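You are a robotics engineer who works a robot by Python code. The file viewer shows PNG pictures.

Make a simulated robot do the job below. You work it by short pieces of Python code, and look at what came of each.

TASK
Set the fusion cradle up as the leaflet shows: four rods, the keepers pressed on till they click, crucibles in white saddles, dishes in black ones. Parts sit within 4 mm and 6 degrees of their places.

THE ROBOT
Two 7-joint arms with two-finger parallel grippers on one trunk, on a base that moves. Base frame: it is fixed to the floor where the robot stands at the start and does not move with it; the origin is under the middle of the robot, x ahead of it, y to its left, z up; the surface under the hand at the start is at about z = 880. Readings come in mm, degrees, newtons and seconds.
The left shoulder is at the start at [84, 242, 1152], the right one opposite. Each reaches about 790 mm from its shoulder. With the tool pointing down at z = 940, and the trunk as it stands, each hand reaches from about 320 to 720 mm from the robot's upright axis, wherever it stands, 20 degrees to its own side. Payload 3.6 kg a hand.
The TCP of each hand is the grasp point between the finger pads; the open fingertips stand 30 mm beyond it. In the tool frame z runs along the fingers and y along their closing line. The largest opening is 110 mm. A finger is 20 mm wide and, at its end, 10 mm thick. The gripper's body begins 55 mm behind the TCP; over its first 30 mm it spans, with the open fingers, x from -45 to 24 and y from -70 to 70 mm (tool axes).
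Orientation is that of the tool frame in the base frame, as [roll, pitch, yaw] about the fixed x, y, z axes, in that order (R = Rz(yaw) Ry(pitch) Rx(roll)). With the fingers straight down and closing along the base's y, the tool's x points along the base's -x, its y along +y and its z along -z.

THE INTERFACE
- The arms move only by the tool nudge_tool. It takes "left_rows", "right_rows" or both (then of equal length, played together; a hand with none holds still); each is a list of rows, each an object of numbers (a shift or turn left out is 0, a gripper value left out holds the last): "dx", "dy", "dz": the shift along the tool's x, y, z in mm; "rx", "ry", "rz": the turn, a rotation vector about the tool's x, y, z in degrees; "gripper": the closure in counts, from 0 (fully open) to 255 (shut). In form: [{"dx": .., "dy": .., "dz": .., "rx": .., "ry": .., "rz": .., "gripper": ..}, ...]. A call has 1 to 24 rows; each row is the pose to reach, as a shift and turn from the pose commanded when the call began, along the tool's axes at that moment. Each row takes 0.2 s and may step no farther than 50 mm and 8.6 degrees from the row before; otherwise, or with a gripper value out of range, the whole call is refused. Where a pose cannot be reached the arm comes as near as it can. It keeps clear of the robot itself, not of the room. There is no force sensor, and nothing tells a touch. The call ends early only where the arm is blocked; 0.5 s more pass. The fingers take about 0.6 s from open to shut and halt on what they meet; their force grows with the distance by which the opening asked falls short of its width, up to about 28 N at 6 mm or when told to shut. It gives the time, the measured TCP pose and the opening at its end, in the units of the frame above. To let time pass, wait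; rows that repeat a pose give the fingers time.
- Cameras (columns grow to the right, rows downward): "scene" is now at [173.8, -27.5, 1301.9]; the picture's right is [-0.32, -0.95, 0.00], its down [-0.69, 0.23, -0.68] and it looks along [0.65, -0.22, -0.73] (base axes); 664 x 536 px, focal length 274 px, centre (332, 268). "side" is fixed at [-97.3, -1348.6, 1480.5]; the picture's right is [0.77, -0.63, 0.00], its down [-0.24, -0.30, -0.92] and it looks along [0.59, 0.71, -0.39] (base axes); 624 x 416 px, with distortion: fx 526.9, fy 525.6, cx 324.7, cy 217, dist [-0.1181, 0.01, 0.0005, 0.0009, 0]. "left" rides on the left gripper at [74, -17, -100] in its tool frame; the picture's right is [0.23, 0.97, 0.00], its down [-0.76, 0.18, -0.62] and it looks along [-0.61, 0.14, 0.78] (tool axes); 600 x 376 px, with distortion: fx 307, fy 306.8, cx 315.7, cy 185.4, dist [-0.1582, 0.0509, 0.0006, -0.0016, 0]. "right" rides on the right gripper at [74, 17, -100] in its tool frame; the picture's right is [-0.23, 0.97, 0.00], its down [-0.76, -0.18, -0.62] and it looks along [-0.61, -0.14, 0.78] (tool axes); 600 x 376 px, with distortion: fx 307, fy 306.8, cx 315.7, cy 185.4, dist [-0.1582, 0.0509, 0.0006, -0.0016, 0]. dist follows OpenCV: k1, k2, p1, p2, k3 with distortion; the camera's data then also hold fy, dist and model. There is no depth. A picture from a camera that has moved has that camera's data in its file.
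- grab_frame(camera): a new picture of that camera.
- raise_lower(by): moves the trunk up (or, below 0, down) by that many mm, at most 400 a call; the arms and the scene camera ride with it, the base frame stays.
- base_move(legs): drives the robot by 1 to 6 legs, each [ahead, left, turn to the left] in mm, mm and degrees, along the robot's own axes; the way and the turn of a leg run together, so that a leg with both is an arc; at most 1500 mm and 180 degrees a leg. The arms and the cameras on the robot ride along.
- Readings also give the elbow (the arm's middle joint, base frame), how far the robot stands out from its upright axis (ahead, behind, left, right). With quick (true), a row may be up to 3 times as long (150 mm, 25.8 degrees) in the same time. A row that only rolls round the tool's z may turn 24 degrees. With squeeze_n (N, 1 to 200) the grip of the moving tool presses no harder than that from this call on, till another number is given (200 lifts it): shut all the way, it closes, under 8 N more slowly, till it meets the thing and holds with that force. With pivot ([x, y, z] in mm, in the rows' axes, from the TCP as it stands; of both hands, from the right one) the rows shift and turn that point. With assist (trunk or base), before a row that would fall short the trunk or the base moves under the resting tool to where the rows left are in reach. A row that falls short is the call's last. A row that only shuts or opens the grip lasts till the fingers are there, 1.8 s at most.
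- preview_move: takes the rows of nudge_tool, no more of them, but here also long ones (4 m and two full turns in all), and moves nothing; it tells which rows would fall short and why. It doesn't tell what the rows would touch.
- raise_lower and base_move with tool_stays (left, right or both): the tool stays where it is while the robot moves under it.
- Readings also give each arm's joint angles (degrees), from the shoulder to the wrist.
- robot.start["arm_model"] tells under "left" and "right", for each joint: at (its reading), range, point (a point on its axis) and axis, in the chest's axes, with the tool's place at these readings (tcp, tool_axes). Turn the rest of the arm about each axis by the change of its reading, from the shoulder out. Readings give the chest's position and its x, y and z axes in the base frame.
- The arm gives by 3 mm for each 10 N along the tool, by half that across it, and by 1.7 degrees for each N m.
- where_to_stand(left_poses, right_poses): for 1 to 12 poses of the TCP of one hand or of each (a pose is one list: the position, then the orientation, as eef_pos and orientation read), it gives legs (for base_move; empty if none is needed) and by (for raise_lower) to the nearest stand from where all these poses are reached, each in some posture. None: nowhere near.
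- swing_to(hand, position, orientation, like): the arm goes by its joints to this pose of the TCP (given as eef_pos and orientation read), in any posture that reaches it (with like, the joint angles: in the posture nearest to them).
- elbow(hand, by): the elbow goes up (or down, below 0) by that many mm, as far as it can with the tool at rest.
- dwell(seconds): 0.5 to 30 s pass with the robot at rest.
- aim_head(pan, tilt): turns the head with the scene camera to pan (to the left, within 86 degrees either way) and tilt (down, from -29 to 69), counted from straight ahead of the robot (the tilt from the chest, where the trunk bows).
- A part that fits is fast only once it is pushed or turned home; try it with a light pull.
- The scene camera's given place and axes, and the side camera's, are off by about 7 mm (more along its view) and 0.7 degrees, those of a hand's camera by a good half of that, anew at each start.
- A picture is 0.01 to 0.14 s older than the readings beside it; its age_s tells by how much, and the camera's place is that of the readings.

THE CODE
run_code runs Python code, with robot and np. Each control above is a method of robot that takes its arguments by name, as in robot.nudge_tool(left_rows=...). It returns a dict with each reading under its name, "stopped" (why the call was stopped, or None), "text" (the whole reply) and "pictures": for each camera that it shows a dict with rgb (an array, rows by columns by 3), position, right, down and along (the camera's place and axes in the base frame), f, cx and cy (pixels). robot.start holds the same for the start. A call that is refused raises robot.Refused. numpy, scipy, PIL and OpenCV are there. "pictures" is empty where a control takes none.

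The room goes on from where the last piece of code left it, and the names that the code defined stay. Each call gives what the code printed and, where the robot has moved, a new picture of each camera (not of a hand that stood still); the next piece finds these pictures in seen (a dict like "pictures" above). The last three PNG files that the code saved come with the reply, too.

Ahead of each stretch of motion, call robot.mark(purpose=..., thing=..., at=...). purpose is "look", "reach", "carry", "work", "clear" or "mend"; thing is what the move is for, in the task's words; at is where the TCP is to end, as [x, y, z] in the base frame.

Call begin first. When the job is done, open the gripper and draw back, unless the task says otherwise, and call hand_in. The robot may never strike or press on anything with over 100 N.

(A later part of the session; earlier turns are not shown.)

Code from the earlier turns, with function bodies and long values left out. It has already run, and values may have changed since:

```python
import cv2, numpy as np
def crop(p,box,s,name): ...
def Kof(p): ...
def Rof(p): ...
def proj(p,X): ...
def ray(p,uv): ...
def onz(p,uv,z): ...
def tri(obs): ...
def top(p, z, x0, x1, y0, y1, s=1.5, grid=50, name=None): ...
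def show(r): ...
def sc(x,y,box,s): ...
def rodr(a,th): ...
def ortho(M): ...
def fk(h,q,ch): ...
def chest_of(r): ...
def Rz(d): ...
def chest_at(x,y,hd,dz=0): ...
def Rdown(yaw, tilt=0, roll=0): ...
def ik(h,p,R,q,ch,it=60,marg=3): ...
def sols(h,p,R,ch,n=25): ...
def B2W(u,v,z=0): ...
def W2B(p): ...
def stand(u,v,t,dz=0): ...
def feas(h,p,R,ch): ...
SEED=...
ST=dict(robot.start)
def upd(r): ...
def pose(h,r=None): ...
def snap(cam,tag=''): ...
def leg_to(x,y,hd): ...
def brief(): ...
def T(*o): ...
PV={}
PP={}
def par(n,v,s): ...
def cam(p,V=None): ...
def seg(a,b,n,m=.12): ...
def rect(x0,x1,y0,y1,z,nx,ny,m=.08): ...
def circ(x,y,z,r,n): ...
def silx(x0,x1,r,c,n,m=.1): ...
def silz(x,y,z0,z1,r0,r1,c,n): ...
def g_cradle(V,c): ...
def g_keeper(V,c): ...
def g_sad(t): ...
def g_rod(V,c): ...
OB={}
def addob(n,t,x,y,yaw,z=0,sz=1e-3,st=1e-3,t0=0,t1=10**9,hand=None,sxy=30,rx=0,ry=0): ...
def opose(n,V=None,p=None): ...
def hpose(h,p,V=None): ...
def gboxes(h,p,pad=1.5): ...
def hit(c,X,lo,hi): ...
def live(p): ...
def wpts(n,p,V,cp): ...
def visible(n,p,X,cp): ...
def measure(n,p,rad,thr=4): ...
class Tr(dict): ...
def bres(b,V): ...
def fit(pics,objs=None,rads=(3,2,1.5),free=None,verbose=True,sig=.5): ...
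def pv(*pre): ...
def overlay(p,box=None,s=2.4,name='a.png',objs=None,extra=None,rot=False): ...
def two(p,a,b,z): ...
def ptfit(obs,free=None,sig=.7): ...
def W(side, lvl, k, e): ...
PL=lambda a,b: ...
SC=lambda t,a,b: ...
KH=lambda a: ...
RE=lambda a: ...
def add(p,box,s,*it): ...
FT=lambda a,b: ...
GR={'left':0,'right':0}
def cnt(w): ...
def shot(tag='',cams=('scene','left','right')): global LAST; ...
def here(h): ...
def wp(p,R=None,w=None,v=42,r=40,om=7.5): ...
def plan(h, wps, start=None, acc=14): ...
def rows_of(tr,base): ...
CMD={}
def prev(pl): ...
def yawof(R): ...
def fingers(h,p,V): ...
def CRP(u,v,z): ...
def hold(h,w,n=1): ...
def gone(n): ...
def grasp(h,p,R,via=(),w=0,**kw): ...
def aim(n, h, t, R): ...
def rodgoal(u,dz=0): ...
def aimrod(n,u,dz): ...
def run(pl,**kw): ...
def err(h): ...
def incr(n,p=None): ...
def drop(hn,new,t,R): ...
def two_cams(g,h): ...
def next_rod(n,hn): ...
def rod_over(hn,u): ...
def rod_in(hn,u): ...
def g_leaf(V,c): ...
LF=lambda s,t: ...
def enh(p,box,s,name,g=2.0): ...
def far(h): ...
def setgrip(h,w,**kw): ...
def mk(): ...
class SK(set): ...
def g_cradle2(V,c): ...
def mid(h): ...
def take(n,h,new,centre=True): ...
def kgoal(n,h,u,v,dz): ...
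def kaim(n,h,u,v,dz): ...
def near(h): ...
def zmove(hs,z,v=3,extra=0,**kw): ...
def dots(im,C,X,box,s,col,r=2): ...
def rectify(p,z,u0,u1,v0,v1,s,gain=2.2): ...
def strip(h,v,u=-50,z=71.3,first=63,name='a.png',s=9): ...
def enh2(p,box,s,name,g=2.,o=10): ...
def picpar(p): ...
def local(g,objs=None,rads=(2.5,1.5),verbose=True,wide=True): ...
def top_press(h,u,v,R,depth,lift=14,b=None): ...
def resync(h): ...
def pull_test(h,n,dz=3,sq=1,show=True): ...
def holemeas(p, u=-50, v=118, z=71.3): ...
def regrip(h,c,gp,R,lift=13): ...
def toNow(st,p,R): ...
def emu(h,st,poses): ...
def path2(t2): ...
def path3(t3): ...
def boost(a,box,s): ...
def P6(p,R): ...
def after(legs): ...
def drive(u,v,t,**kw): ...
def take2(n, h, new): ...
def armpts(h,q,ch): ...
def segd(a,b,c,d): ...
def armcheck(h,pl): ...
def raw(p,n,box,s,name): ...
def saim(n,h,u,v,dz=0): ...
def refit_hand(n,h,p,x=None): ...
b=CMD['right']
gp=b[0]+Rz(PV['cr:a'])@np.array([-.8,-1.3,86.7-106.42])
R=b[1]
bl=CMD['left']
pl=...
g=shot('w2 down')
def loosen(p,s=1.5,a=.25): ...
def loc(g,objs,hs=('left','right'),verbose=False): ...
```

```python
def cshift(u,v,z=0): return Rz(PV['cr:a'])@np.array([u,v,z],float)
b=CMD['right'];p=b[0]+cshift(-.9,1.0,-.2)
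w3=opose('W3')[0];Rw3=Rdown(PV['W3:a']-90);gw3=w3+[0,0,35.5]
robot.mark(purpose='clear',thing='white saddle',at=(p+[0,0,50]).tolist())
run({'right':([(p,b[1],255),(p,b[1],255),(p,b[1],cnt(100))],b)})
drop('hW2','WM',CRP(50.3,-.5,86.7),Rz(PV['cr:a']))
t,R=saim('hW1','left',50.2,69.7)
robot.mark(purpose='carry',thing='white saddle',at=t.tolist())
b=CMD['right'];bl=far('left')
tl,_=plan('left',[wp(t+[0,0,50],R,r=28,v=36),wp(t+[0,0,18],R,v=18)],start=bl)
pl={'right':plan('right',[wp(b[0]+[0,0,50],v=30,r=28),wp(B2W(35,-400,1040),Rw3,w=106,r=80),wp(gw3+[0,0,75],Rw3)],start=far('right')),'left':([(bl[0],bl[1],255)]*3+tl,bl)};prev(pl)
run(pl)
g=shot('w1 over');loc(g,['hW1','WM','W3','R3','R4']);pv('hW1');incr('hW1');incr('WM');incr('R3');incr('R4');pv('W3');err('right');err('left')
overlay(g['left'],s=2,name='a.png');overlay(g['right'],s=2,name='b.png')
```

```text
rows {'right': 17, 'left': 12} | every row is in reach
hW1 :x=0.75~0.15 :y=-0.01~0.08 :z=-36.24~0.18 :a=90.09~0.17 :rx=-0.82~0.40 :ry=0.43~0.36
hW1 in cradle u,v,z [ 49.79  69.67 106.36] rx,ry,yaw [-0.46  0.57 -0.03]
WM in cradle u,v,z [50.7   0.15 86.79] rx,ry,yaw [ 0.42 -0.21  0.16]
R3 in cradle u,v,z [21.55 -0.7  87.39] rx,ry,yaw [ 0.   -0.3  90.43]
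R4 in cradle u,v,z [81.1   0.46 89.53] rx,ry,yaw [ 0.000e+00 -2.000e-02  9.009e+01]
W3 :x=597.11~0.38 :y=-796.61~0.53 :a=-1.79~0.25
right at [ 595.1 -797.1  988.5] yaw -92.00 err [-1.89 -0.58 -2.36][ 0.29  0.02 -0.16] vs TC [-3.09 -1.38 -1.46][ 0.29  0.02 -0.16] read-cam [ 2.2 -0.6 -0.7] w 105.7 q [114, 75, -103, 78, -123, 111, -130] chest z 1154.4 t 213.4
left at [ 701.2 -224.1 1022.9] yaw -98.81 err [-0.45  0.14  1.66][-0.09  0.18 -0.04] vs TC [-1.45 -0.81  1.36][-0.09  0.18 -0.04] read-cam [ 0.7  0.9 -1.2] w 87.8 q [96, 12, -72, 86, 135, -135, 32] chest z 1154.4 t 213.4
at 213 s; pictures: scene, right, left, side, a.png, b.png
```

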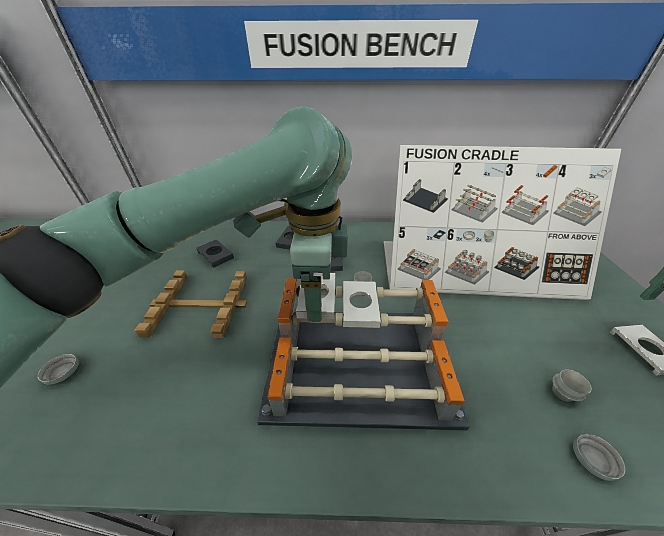

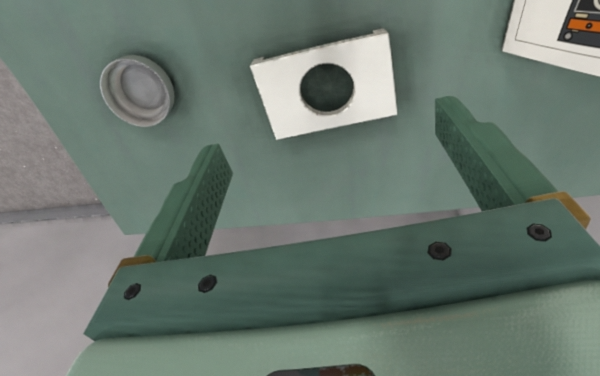

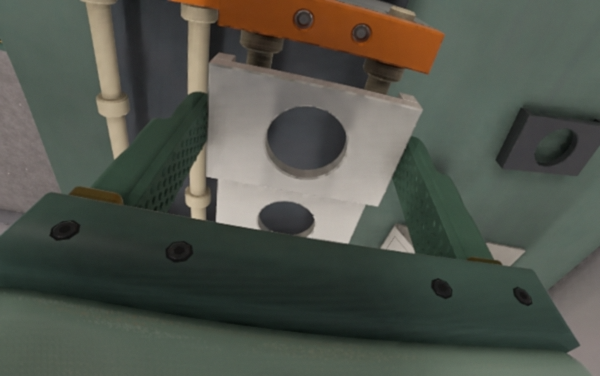

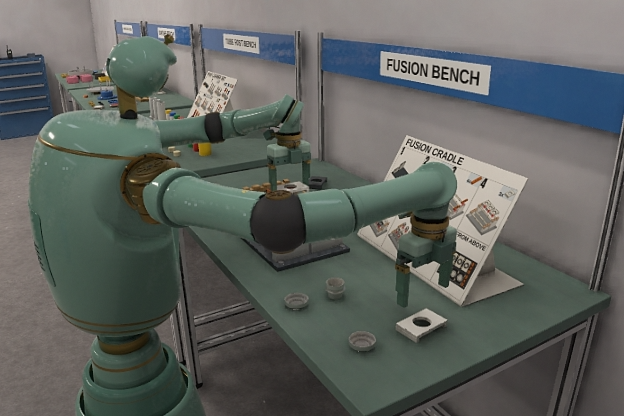

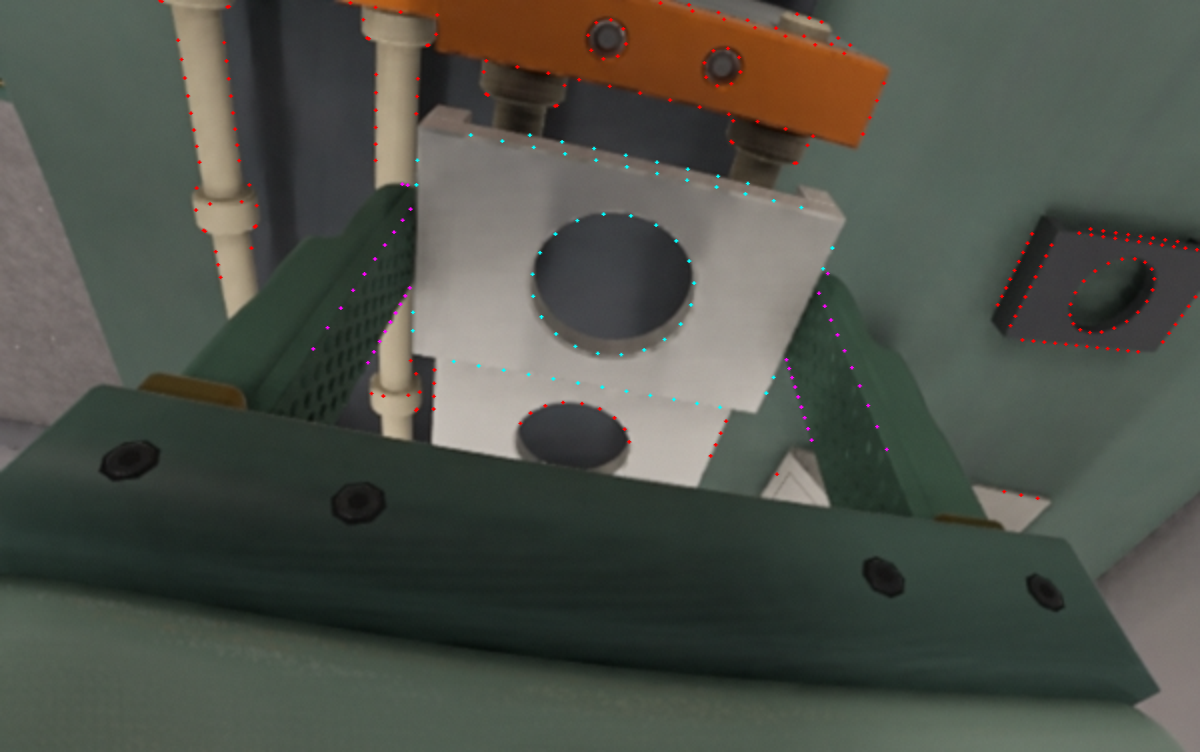

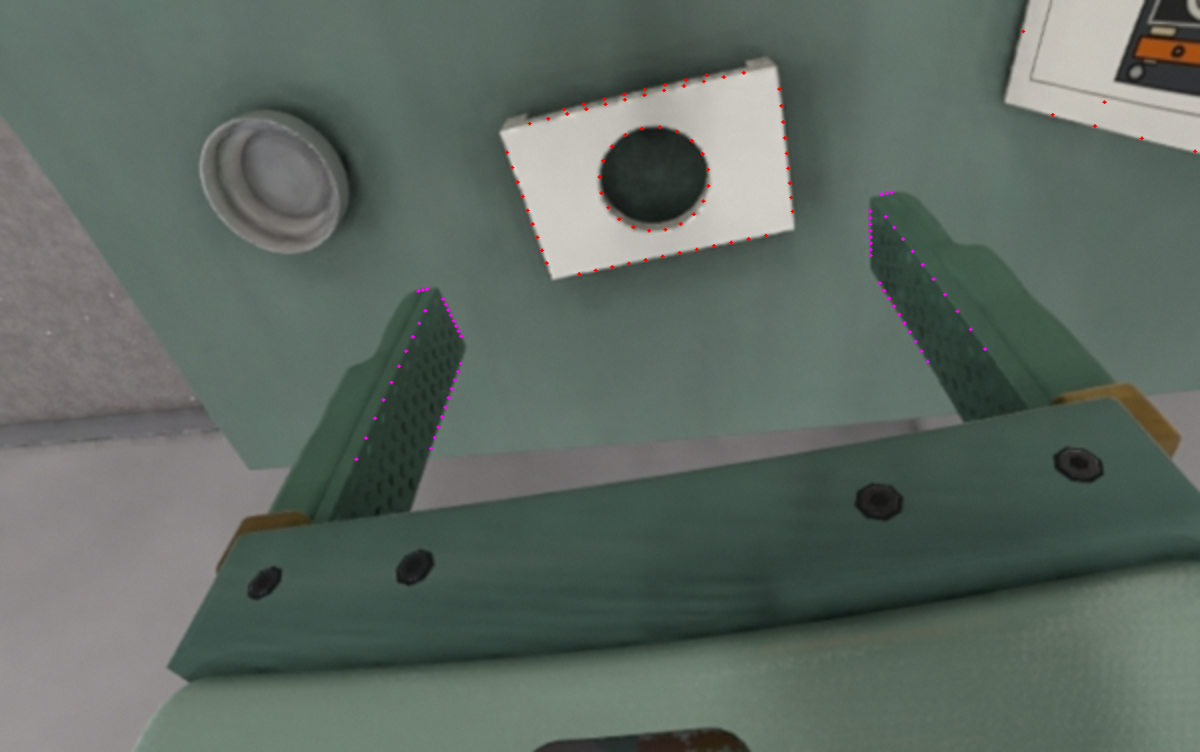

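```python
def setcr(n,u,v,z,yaw):
    p=CRP(u,v,z);PV[n+':x'],PV[n+':y'],PV[n+':z'],PV[n+':a'],PV[n+':rx'],PV[n+':ry']=p[0],p[1],z,PV['cr:a']+yaw,0,0
setcr('R3',20.6,-.3,88.7,90);setcr('R4',80.8,-.2,88.7,90)
b=CMD['left'];gp=b[0]+cshift(.6,0,86.7-106.36);R=b[1]
w3=opose('W3')[0];Rw3=Rdown(PV['W3:a']-90);gw3=w3+[0,0,35.5]
pl={'left':([(gp+[0,0,z],R,255) for z in(17,11,6,2.5,.2)],b),'right':plan('right',[wp(gw3+[0,0,25],Rw3,v=25),wp(gw3,Rw3,w=102,v=14)],start=mid('right'))}
run(pl)
g=shot('w1 down');loc(g,['hW1']);incr('hW1');err('left');err('right')
tp,tR=here('right');print('W3 in tool',(tR.T@(opose('W3')[0]-tp)).round(2))
overlay(g['left'],s=2,name='a.png')
```

```text
hW1 in cradle u,v,z [51.46 69.27 86.86] rx,ry,yaw [-0.18  0.14  0.02]
left at [ 702.8 -225.  1003.2] yaw -98.78 err [ 0.59 -0.64  1.44][-0.15  0.02 -0.01] vs TC [-0.41 -1.59  1.14][-0.15  0.02 -0.01] read-cam [ 0.3  0.2 -0.9] w 87.8 q [93, 12, -72, 86, 131, -134, 30] chest z 1154.4 t 215.1
right at [ 596.6 -796.3  916.7] yaw -91.99 err [-0.46  0.27  0.91][ 0.1  -0.36 -0.2 ] vs TC [-2.63 -0.45  0.63][ 0.39 -0.33 -0.36] read-cam [ 1.  -0.3  0.6] w 102.1 q [103, 75, -102, 77, -117, 97, -123] chest z 1154.4 t 215.1
W3 in tool [-0.33  0.24 36.41]
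at 215 s; pictures: scene, right, left, side, a.png
```

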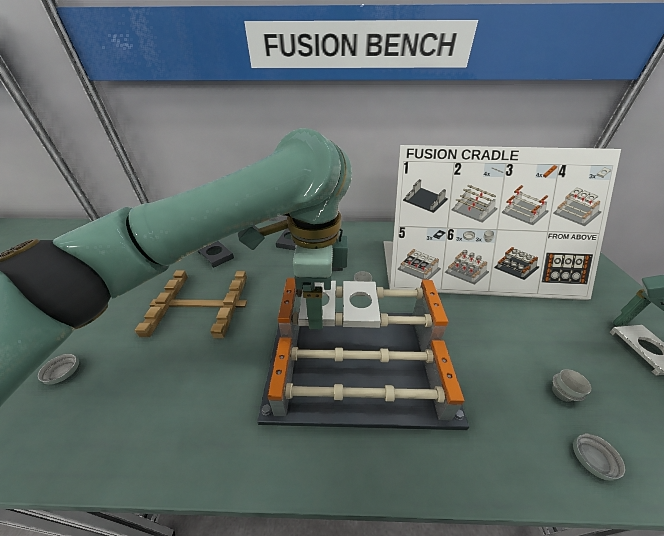

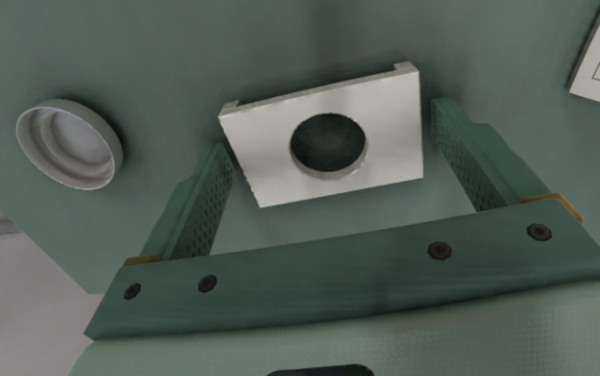

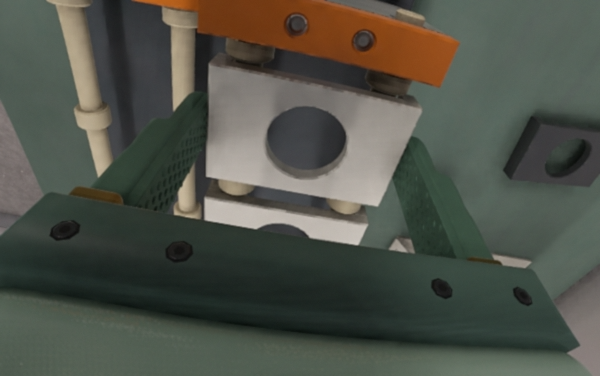

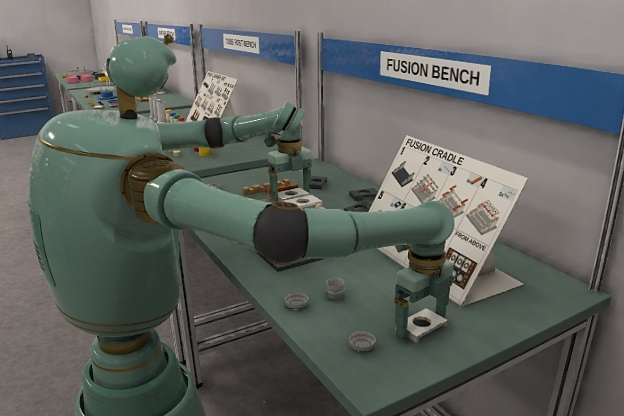

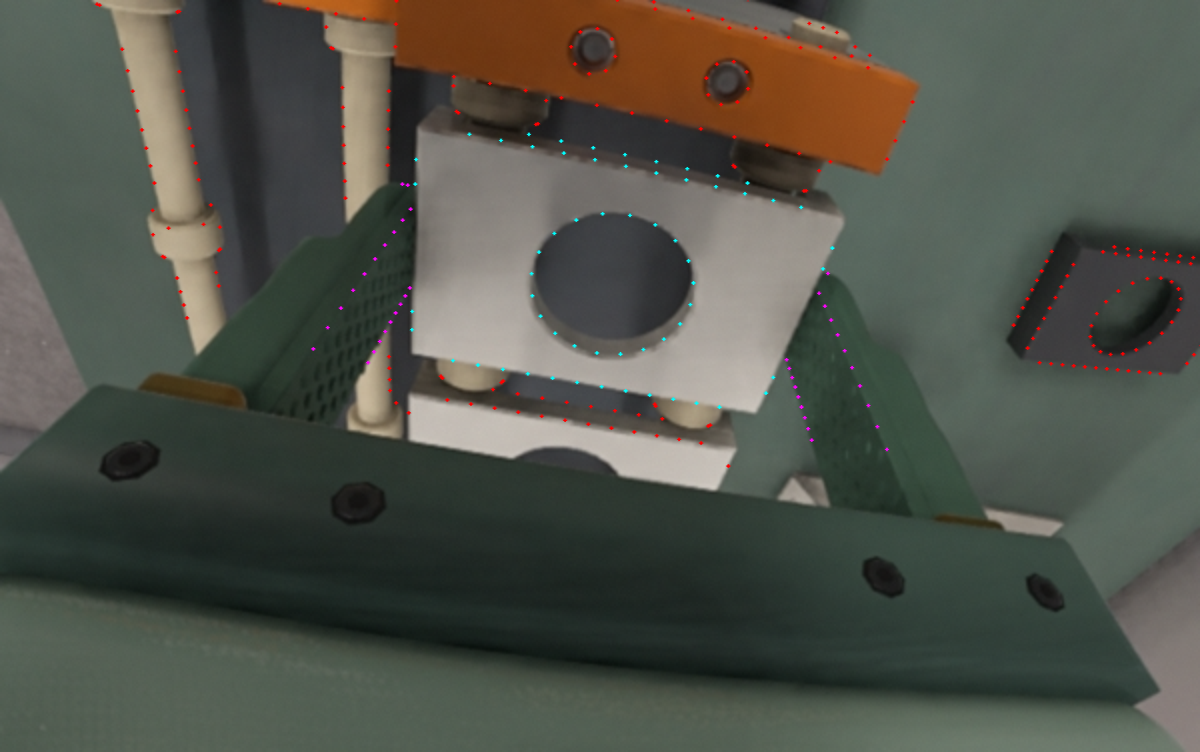

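```python
b=CMD['left'];p=b[0]+cshift(-.9,.3,-.3);br=CMD['right'];pr=br[0]+[0,0,-.5]
robot.mark(purpose='clear',thing='white saddle',at=(p+[0,0,60]).tolist())
run({'left':([(p,b[1],255),(p,b[1],cnt(100))],b),'right':([(pr,br[1],GR['right']),(pr,br[1],255)],br)})
drop('hW1','WL',CRP(50.6,69.6,86.7),Rz(PV['cr:a']))
g=shot('w3 grip');addob('hW3','ws',0,0,90,z=-36,sz=.7,st=1,hand='right',sxy=1.5,t0=g['scene']['id']);PP['hW3:a']=(90,1.);OB['W3']['t1']=g['scene']['id']-1
refit_hand('hW3','right',g['right']);print(ST['right_width'])
t,R=saim('hW3','right',50.4,-70.1)
robot.mark(purpose='carry',thing='white saddle',at=t.tolist())
br=CMD['right'];bl=CMD['left']
pl={'right':plan('right',[wp(br[0]+[0,0,70],v=38,r=50),wp(CRP(45,-250,172),R,r=80),wp(t+[0,0,50],R,r=28),wp(t+[0,0,18],R,v=18)],start=far('right')),'left':plan('left',[wp(bl[0]+[0,0,55],v=30,r=30),wp(B2W(130,170,1070),Rdown(-95),w=60)],start=bl)};prev(pl)
run(pl)
g=shot('w3 over');loc(g,['hW3','WM','WL']);pv('hW3');incr('hW3');incr('WM');incr('WL');err('right');err('left')
overlay(g['right'],s=2,name='b.png')
```

```text
280 right hW3:59/0.18 Fright:30/0.60
hW3 :x=0.20~0.17 :y=-0.17~0.09 :z=-35.15~0.23 :a=90.13~0.20 :rx=-0.41~0.25 :ry=0.42~0.36
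87.3
rows {'right': 16, 'left': 7} | every row is in reach
hW3 :x=0.01~0.15 :y=-0.19~0.09 :z=-34.89~0.20 :a=90.06~0.18 :rx=-0.19~0.24 :ry=0.60~0.32
hW3 in cradle u,v,z [ 50.48 -70.65 104.82] rx,ry,yaw [ 0.41  0.03 -0.01]
WM in cradle u,v,z [ 5.048e+01 -5.000e-02  8.680e+01] rx,ry,yaw [ 0.16 -0.   -0.15]
WL in cradle u,v,z [50.51 69.68 86.54] rx,ry,yaw [ 0.08  0.19 -0.04]
right at [ 680.3 -363.8 1020. ] yaw -98.77 err [-0.13 -0.85 -0.14][ 0.17 -0.19  0.06] vs TC [-1.33 -1.65  0.76][ 0.17 -0.19  0.06] read-cam [ 0.7  0.6 -0.1] w 87.3 q [108, 30, -90, 97, -120, 114, -58] chest z 1152.7 t 219.9
left at [ 793.  -135.7 1070.3] yaw -95.25 err [-0.2  -0.18  0.35][-0.01 -0.21 -0.25] vs TC [-1.2  -1.13  0.05][-0.01 -0.21 -0.25] read-cam [0.5 0.8 0.7] w 59.6 q [101, 19, -69, 70, 139, -142, 18] chest z 1152.7 t 219.9
at 220 s; pictures: scene, right, left, side, b.png
```

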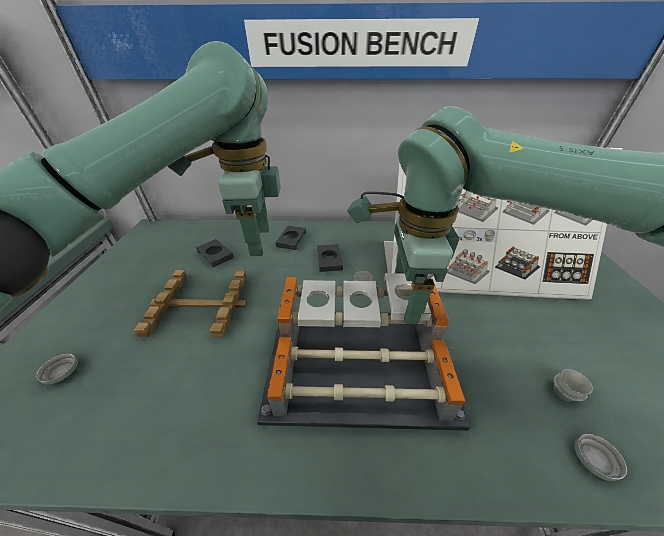

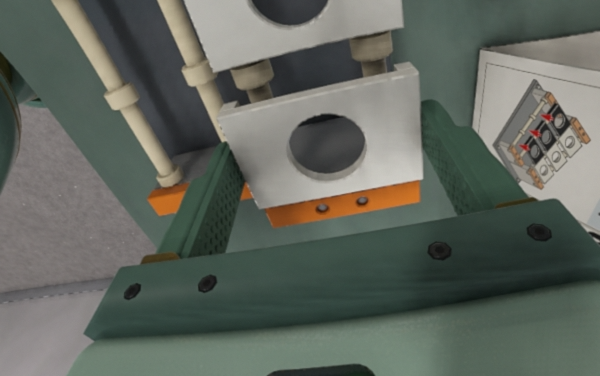

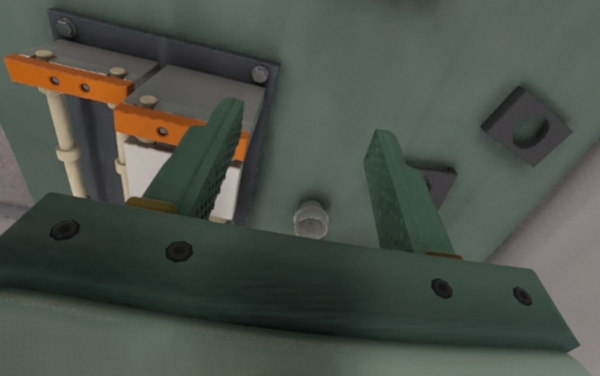

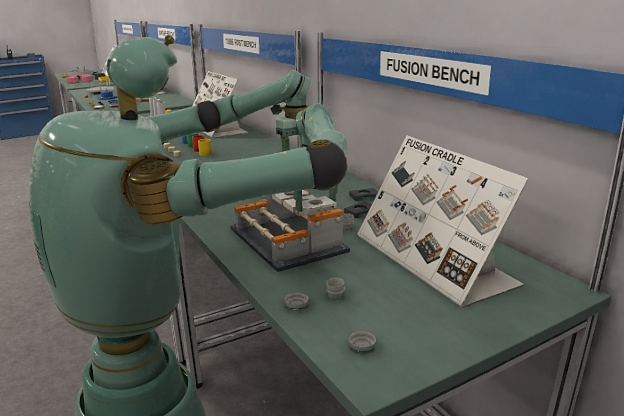

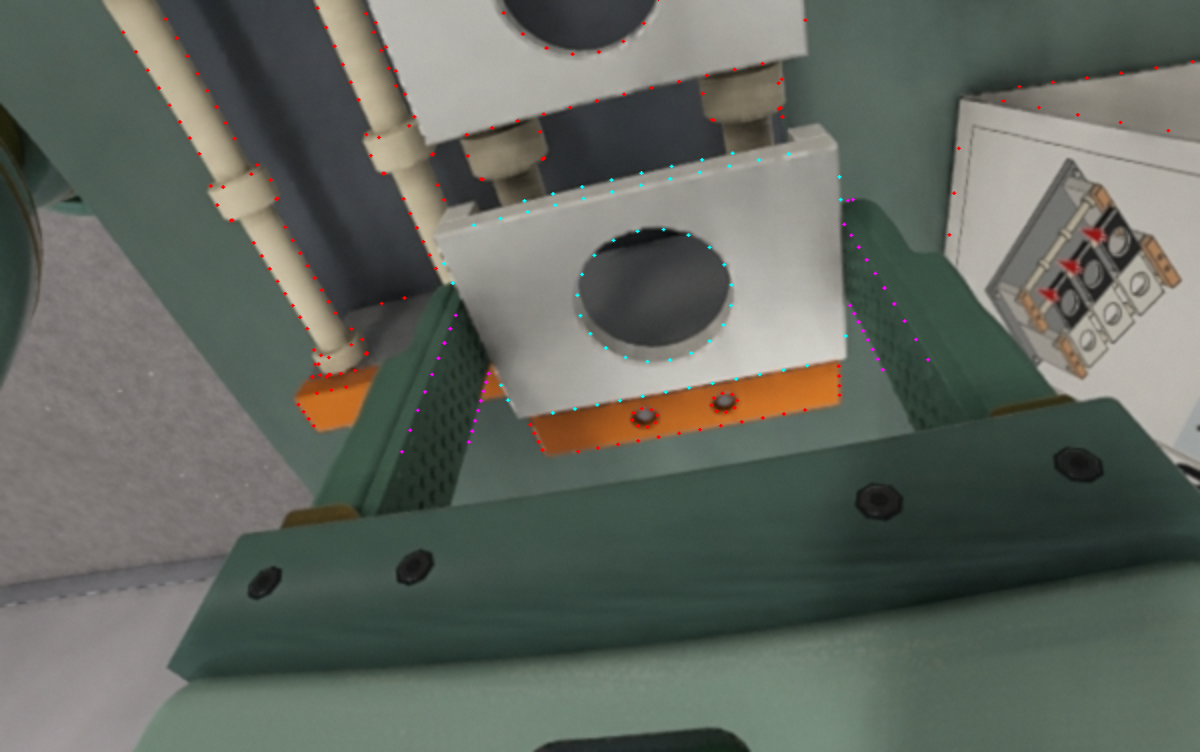

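```python
b=CMD['right'];gp=b[0]+cshift(-.4,.7,86.7-104.82);R=b[1]
run({'right':([(gp+[0,0,z],R,255) for z in(15.5,10,5.5,2,.1)],b)})
g=shot('w3 down');loc(g,['hW3'],['right']);incr('hW3');err('right')
```

```text
hW3 in cradle u,v,z [ 50.11 -69.41  87.32] rx,ry,yaw [ 0.43 -0.3   0.05]
right at [ 680.  -362.5 1002.5] yaw -98.79 err [-0.1  -0.35  0.34][ 0.24 -0.24  0.03] vs TC [-1.3  -1.15  1.24][ 0.24 -0.24  0.03] read-cam [ 1.6 -0.1 -0.9] w 87.3 q [106, 30, -90, 98, -121, 112, -57] chest z 1152.8 t 221.1
at 221 s; pictures: scene, right, side
```

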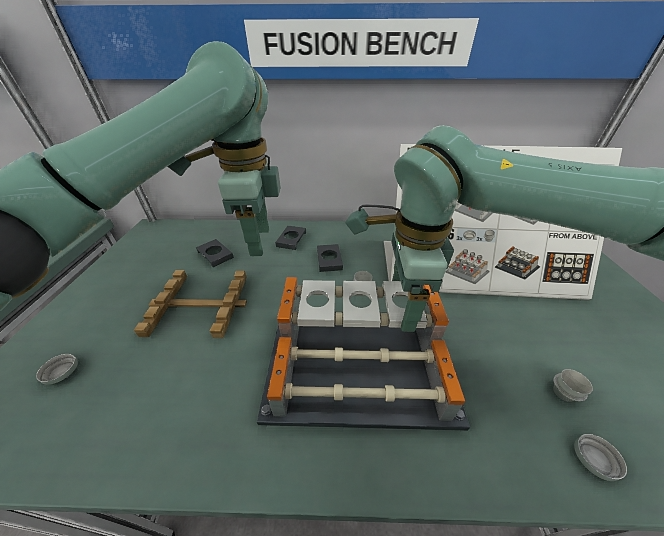

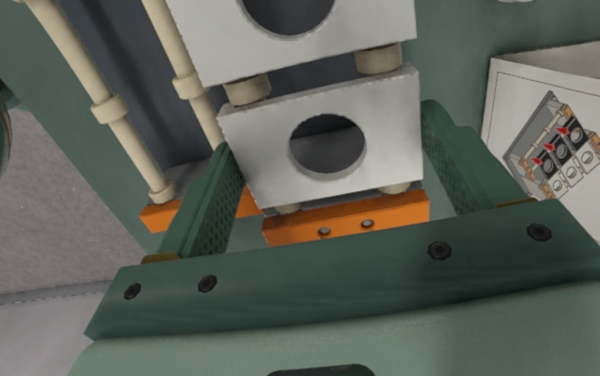

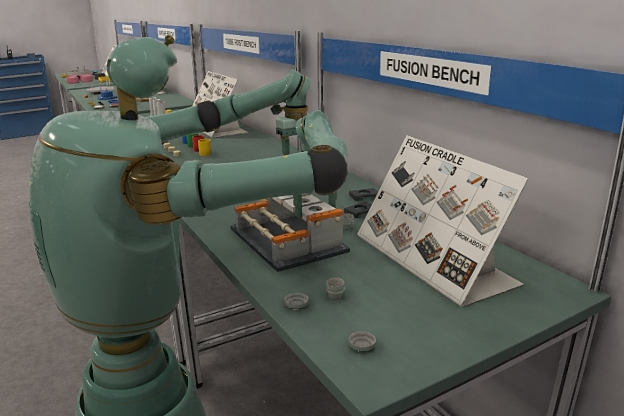

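```python
b=CMD['right'];p=b[0]+cshift(.2,-.4,-.7)
robot.mark(purpose='clear',thing='white saddle',at=B2W(-40,-290,1060).tolist())
run({'right':([(p,b[1],255),(p,b[1],cnt(100))],b)})
drop('hW3','WR',CRP(50.3,-69.8,86.7),Rz(PV['cr:a']))
b=CMD['right'];pl={'right':plan('right',[wp(b[0]+[0,0,55],v=30,r=30),wp(B2W(-40,-290,1060),Rdown(-110),w=66)],start=b)};run(pl)
g=shot('whites');loc(g,['WM','WL','WR']);[incr(n) for n in('WL','WM','WR')]
def bgrasp(n):
    t,R=opose(n);a=PV[n+':a'];return t-30.65*R[:,0]+[0,0,35.5],Rdown(a-90)
RP=Rdown(PV['cr:a']-90)
for st in[(-420,215,-50),(-420,230,-48),(-415,240,-45)]:
    ch=stand(*st);P=[]
    for n,v in[('B3',-70),('B2',0),('B1',70)]:
        p,R=bgrasp(n);q=CRP(-80.6,v,87);P+=[(p+[0,0,80],R),(p,R),(p+[0,0,110],R),(CRP(80,v*.3,175),RP),(q+[0,0,80],RP),(q,RP),(q+[0,0,80],RP),(CRP(80,v*.3,175),RP)]
    print(st,W2B(fk('left',SEED['left'][0],ch)[2][1]).round(),[None if (q:=feas('left',p,R,ch)) is None else (int(q[3]),int(q[4]),int(q[5])) for p,R in P])
    print('  ',emu('left',st,[(B2W(130,-100,1070),Rdown(-140))]+P[:15])['text'][:200]);print('  ',emu('left',st,[(B2W(130,-100,1070),Rdown(-140))]+P[15:])['text'][:200])
```

```text
WL in cradle u,v,z [50.54 69.88 86.62] rx,ry,yaw [ 0.1   0.13 -0.14]
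WM in cradle u,v,z [50.32  0.3  86.91] rx,ry,yaw [-0.5  -0.18  0.02]
WR in cradle u,v,z [ 50.36 -69.36  86.57] rx,ry,yaw [0.28 0.34 0.11]
(-420, 215, -50) [-184.  305. 1152.] [(76, 128, -118), (76, 118, -106), (75, 132, -123), (99, 141, -121), (108, 140, -112), (110, 126, -106), (108, 140, -112), (99, 141, -121), (61, 125, -121), (60, 117, -106), (60, 128, -127), (104, 141, -121), (124, 141, -111), (126, 125, -106), (124, 141, -111), (104, 141, -121), (89, 129, -119), (89, 120, -96), (89, 134, -128), (107, 142, -122), (137, 144, -110), (140, 125, -106), (137, 144, -110), (107, 142, -122)]
   every row is in reach
   every row is in reach
(-420, 230, -48) [-187.  328. 1152.] [(71, 127, -118), (71, 117, -107), (70, 132, -123), (94, 140, -121), (102, 139, -113), (104, 126, -107), (102, 139, -113), (94, 140, -121), (57, 124, -122), (56, 116, -107), (55, 127, -127), (98, 141, -121), (118, 141, -111), (121, 125, -106), (118, 141, -111), (98, 141, -121), (89, 129, -118), (88, 120, -97), (88, 134, -126), (103, 141, -121), (133, 143, -110), (135, 125, -106), (133, 143, -110), (103, 141, -121)]
   every row is in reach
   every row is in reach
(-415, 240, -45) [-188.  350. 1152.] [(66, 127, -118), (66, 117, -107), (65, 131, -122), (89, 139, -121), (96, 139, -113), (99, 126, -107), (96, 139, -113), (89, 139, -121), (53, 122, -122), (52, 115, -109), (52, 126, -127), (94, 140, -121), (113, 140, -111), (116, 125, -106), (113, 140, -111), (94, 140, -121), (88, 129, -117), (88, 119, -99), (87, 134, -125), (98, 141, -121), (128, 142, -110), (131, 125, -105), (128, 142, -110), (98, 141, -121)]
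   every row is in reach
   every row is in reach
at 225 s; pictures: scene, right, side
```

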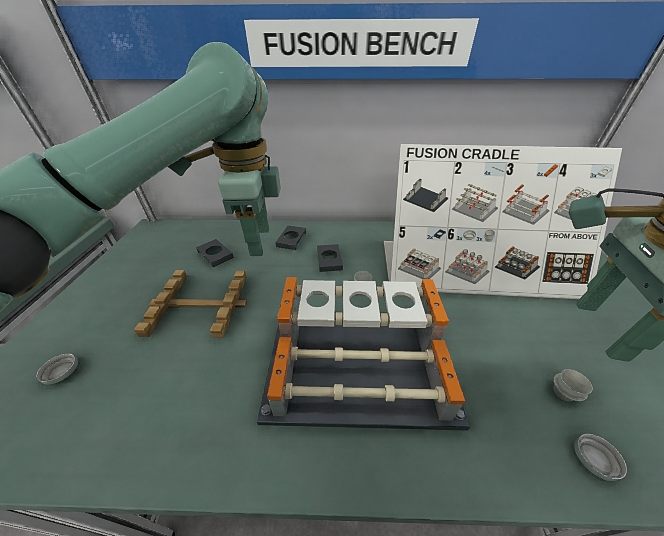

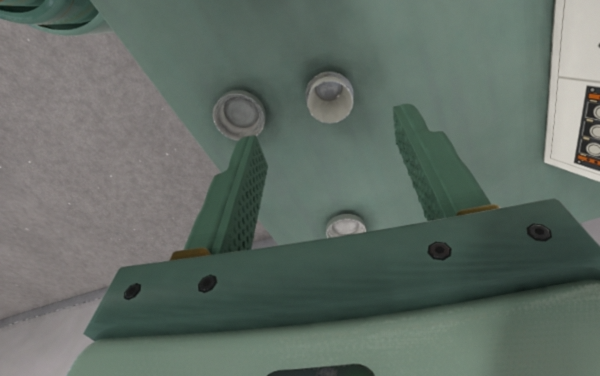

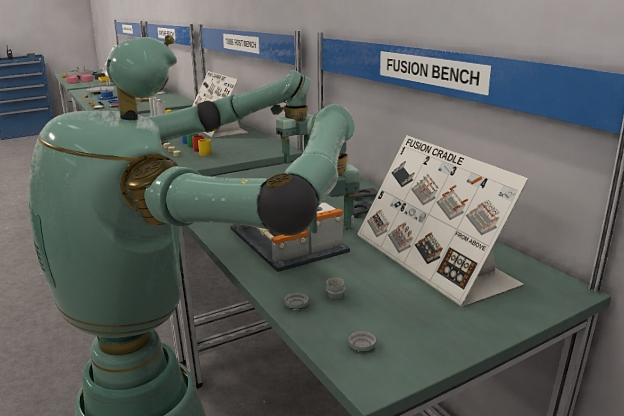

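```python
pB,RB=bgrasp('B3')
robot.mark(purpose='reach',thing='black saddle',at=pB.tolist())
r=drive(-420,240,-45,tool_stays='left')
upd(robot.aim_head(pan=38,tilt=40))
g=shot('stand B2');loc(g,[]);resync('left');resync('right');brief()
pl={'left':plan('left',[wp(pB+[0,0,75],RB,w=44)],start=far('left'))};prev(pl);run(pl)
g=shot('b3 pre');loc(g,['B3'],['left'],True);pv('B3');err('left');overlay(g['left'],s=2,name='a.png')
```

```text
leg [-47.5 205.9 -45.5]
None base bench [-420.8  241.6] -44.5
left [794.0, -131.3, 1068.9] [-180.0, 0.2, 85.2] w 59.6 q [110.5, 67.7, -81.4, 112.1, 149.1, -132.3, 52.6] el [805.2, 149.0, 1181.6]
right [243.6, -513.6, 1060.1] [-179.8, -0.1, 25.0] w 65.7 q [120.3, 71.1, -93.4, 119.7, -120.1, 124.7, -71.7] el [-38.1, -471.3, 1191.0]
t 233.0 base [258.4, 14.7, -52.8] chest [296.5, -38.0, 1153.3]
rows {'left': 8} | every row is in reach
293 scene cr:148/0.30 B1:77/0.12 B2:75/0.17 B3:75/0.12 R1:87/0.17 R2:88/0.16 R3:20/0.50 R4:17/0.27 KL:64/0.20 KR3:64/0.12 KRH:64/0.15 KLH:63/0.23 WM:73/0.15 WL:79/0.21 WR:74/0.11
294 left cr:14/0.16 B2:23/0.20 B3:46/0.32 Fleft:44/0.19
B3 :x=929.67~0.22 :y=-269.84~0.21 :a=-1.46~0.34
left at [ 899.9 -269.9  988.9] yaw -91.06 err [ 0.71 -0.41 -1.91][ 0.15  0.39 -0.05] vs TC [-0.29 -1.36 -2.21][ 0.15  0.39 -0.05] read-cam [ 0.8  0.4 -0.1] w 44.6 q [96, 40, -76, 64, 125, -123, 27] chest z 1153.3 t 235.0
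at 235 s; pictures: scene, right, left, side, a.png
```

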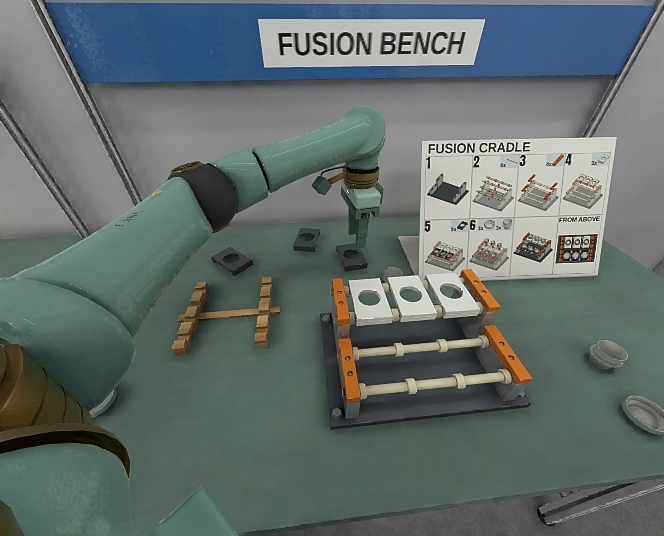

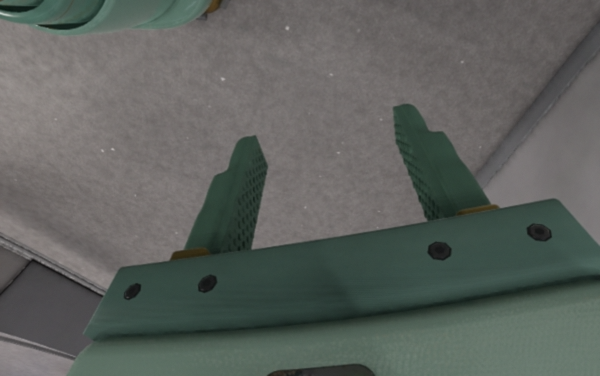

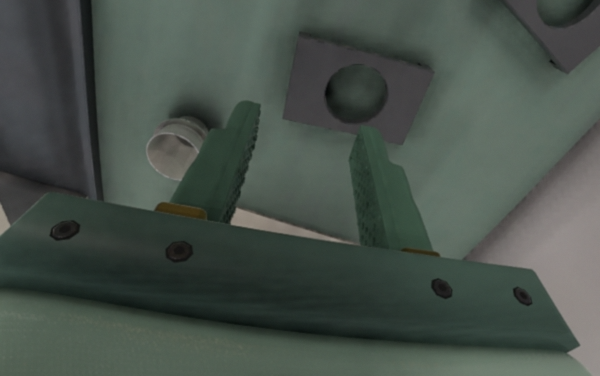

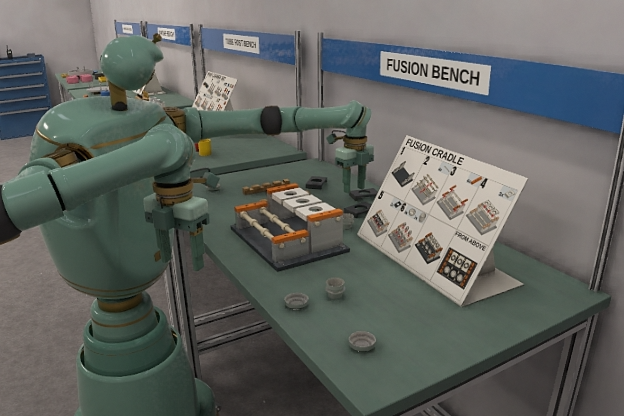

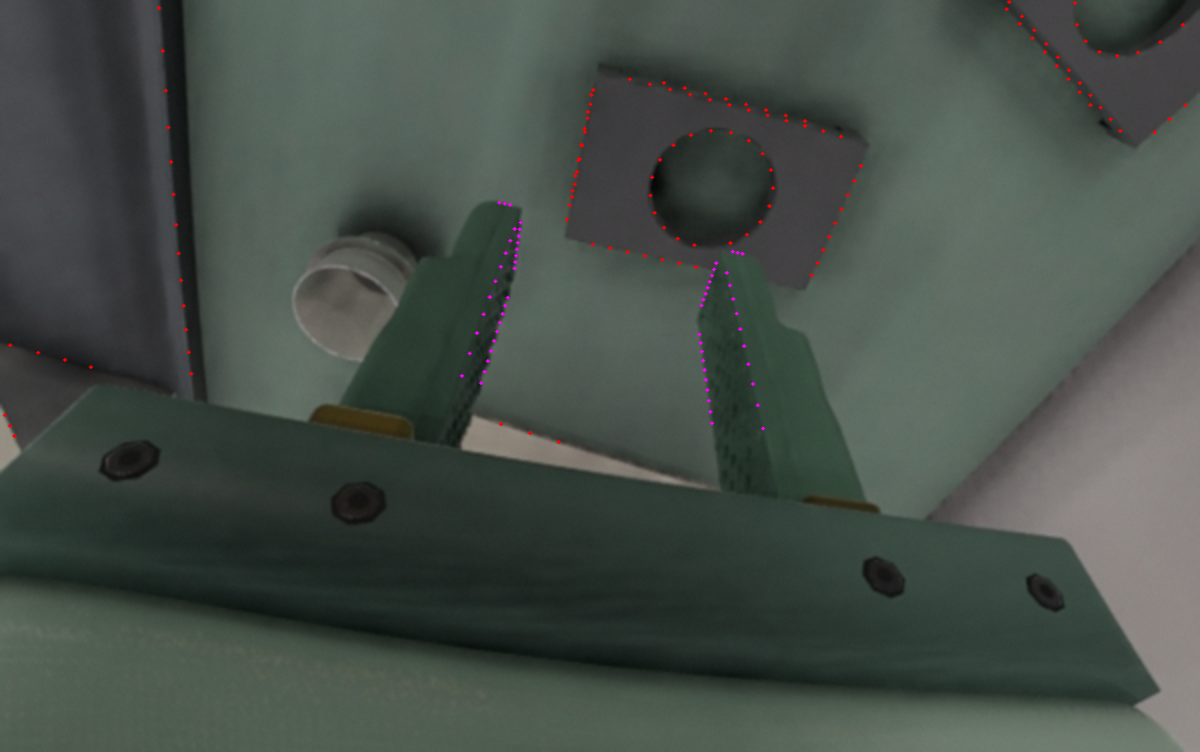

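```python
def bdown(n):
    pB,RB=bgrasp(n);robot.mark(purpose='reach',thing='black saddle',at=pB.tolist())
    run({'left':plan('left',[wp(pB+[0,0,25],RB,v=25),wp(pB,RB,w=41,v=14)],start=mid('left'))})
    g=shot(n+' at');loosen(g['left'],1.1,.2);fit([g['left']],objs=[n,'Fleft'],rads=(6,4,2.5,1.5),free=lambda k:k.startswith('p%d.'%g['left']['id']));err('left')
    tp,tR=here('left');l=tR.T@(opose(n)[0]-tp);print(n,'in tool',l.round(2));return g,l
g,l=bdown('B3');overlay(g['left'],s=2,name='a.png')
```

```text
297 left B3:33/0.19 Fleft:44/0.23
left at [ 899.3 -269.3  917.5] yaw -91.31 err [ 0.24 -0.29  1.64][-0.   -0.35  0.15] vs TC [-0.91 -1.25  0.39][0.15 0.04 0.1 ] read-cam [ 0.  -0.3 -0.7] w 41.4 q [88, 40, -75, 64, 115, -112, 21] chest z 1153.3 t 236.6
B3 in tool [ 0.2  30.17 37.33]
at 237 s; pictures: scene, left, side, a.png
```

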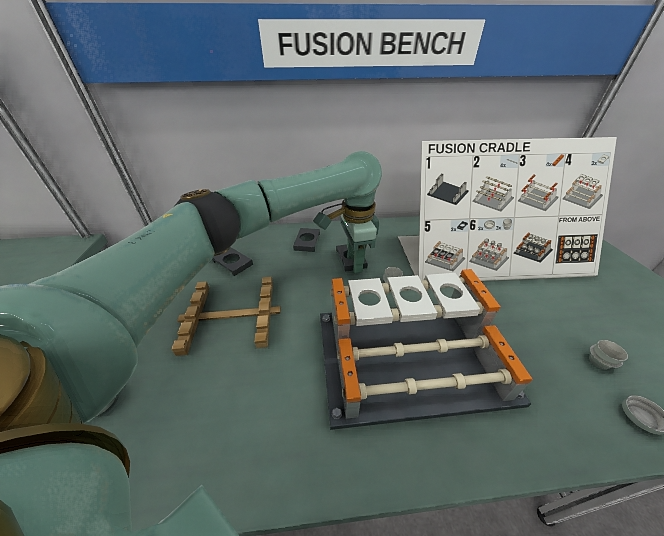

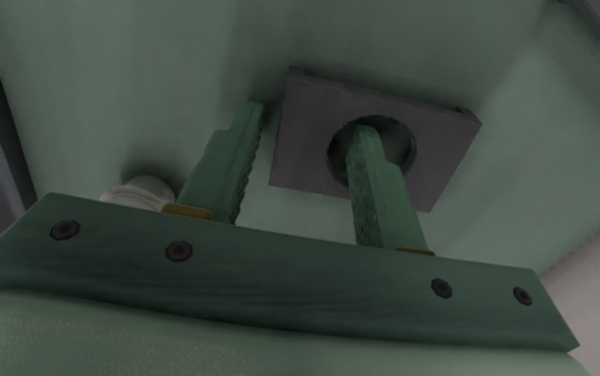

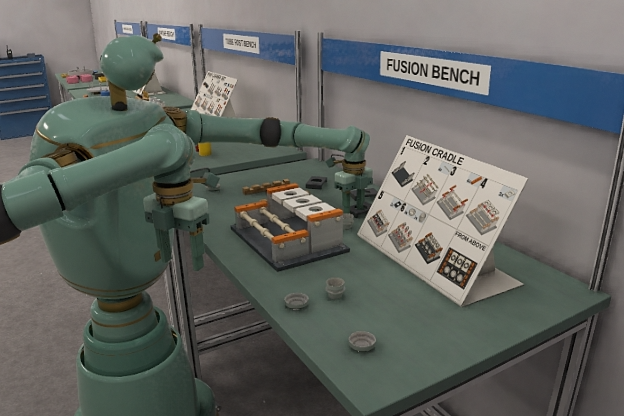

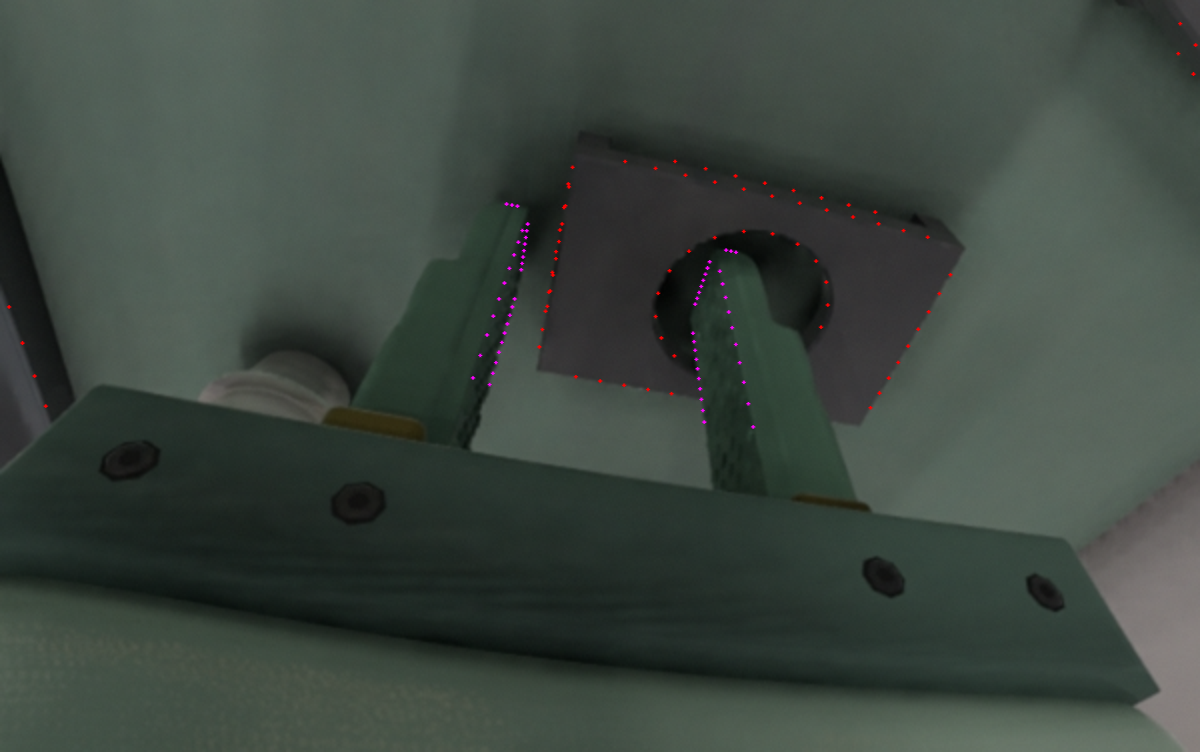

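```python
def bgrip(n,l):
    b=CMD['left'];p=b[0]+b[1]@np.array([l[0],l[1]-30.65,l[2]-35.3])*.8
    run({'left':([(p,b[1],GR['left']),(p,b[1],255)],b)},squeeze_n=200)
    g=shot(n+' grip');hn='h'+n;addob(hn,'bs',0,30.65,90,z=-35.5,sz=1,st=1.5,hand='left',sxy=1.5,t0=g['scene']['id']);PP[hn+':a']=(90,1.5);OB[n]['t1']=g['scene']['id']-1
    refit_hand(hn,'left',g['left']);print('w',ST['left_width']);return g
def bcarry(n,v):
    hn='h'+n;t,R=saim(hn,'left',-50,v);robot.mark(purpose='carry',thing='black saddle',at=t.tolist())
    b=far('left');pl={'left':plan('left',[wp(b[0]+[-10,0,135],v=38,r=70),wp(t+[0,0,88],R,r=30),wp(t+[0,0,20],R,v=24)],start=b)};r=prev(pl)
    print([(np.round(Rz(-PV['cr:a'])@(p-CRP(0,0,0)))).astype(int).tolist() for p,_,_ in pl['left'][0]]);return pl
g=bgrip('B3',l);overlay(g['left'],s=2,name='a.png');pl=bcarry('B3',-70.4)
```

```text
300 left hB3:26/0.16 Fleft:26/0.37
hB3 :x=0.50~0.39 :y=30.96~0.36 :z=-36.23~0.53 :a=89.83~0.46 :rx=-0.27~0.58 :ry=0.60~0.47
w 25.7
rows {'left': 16} | every row is in reach
[[251, 56, 46], [249, 55, 70], [247, 55, 106], [236, 51, 141], [208, 41, 165], [170, 26, 171], [131, 12, 172], [92, -3, 173], [54, -18, 173], [15, -33, 174], [-23, -48, 175], [-59, -62, 175], [-79, -69, 161], [-81, -70, 138], [-81, -70, 116], [-81, -70, 108]]
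at 237 s; pictures: scene, left, side, a.png
```

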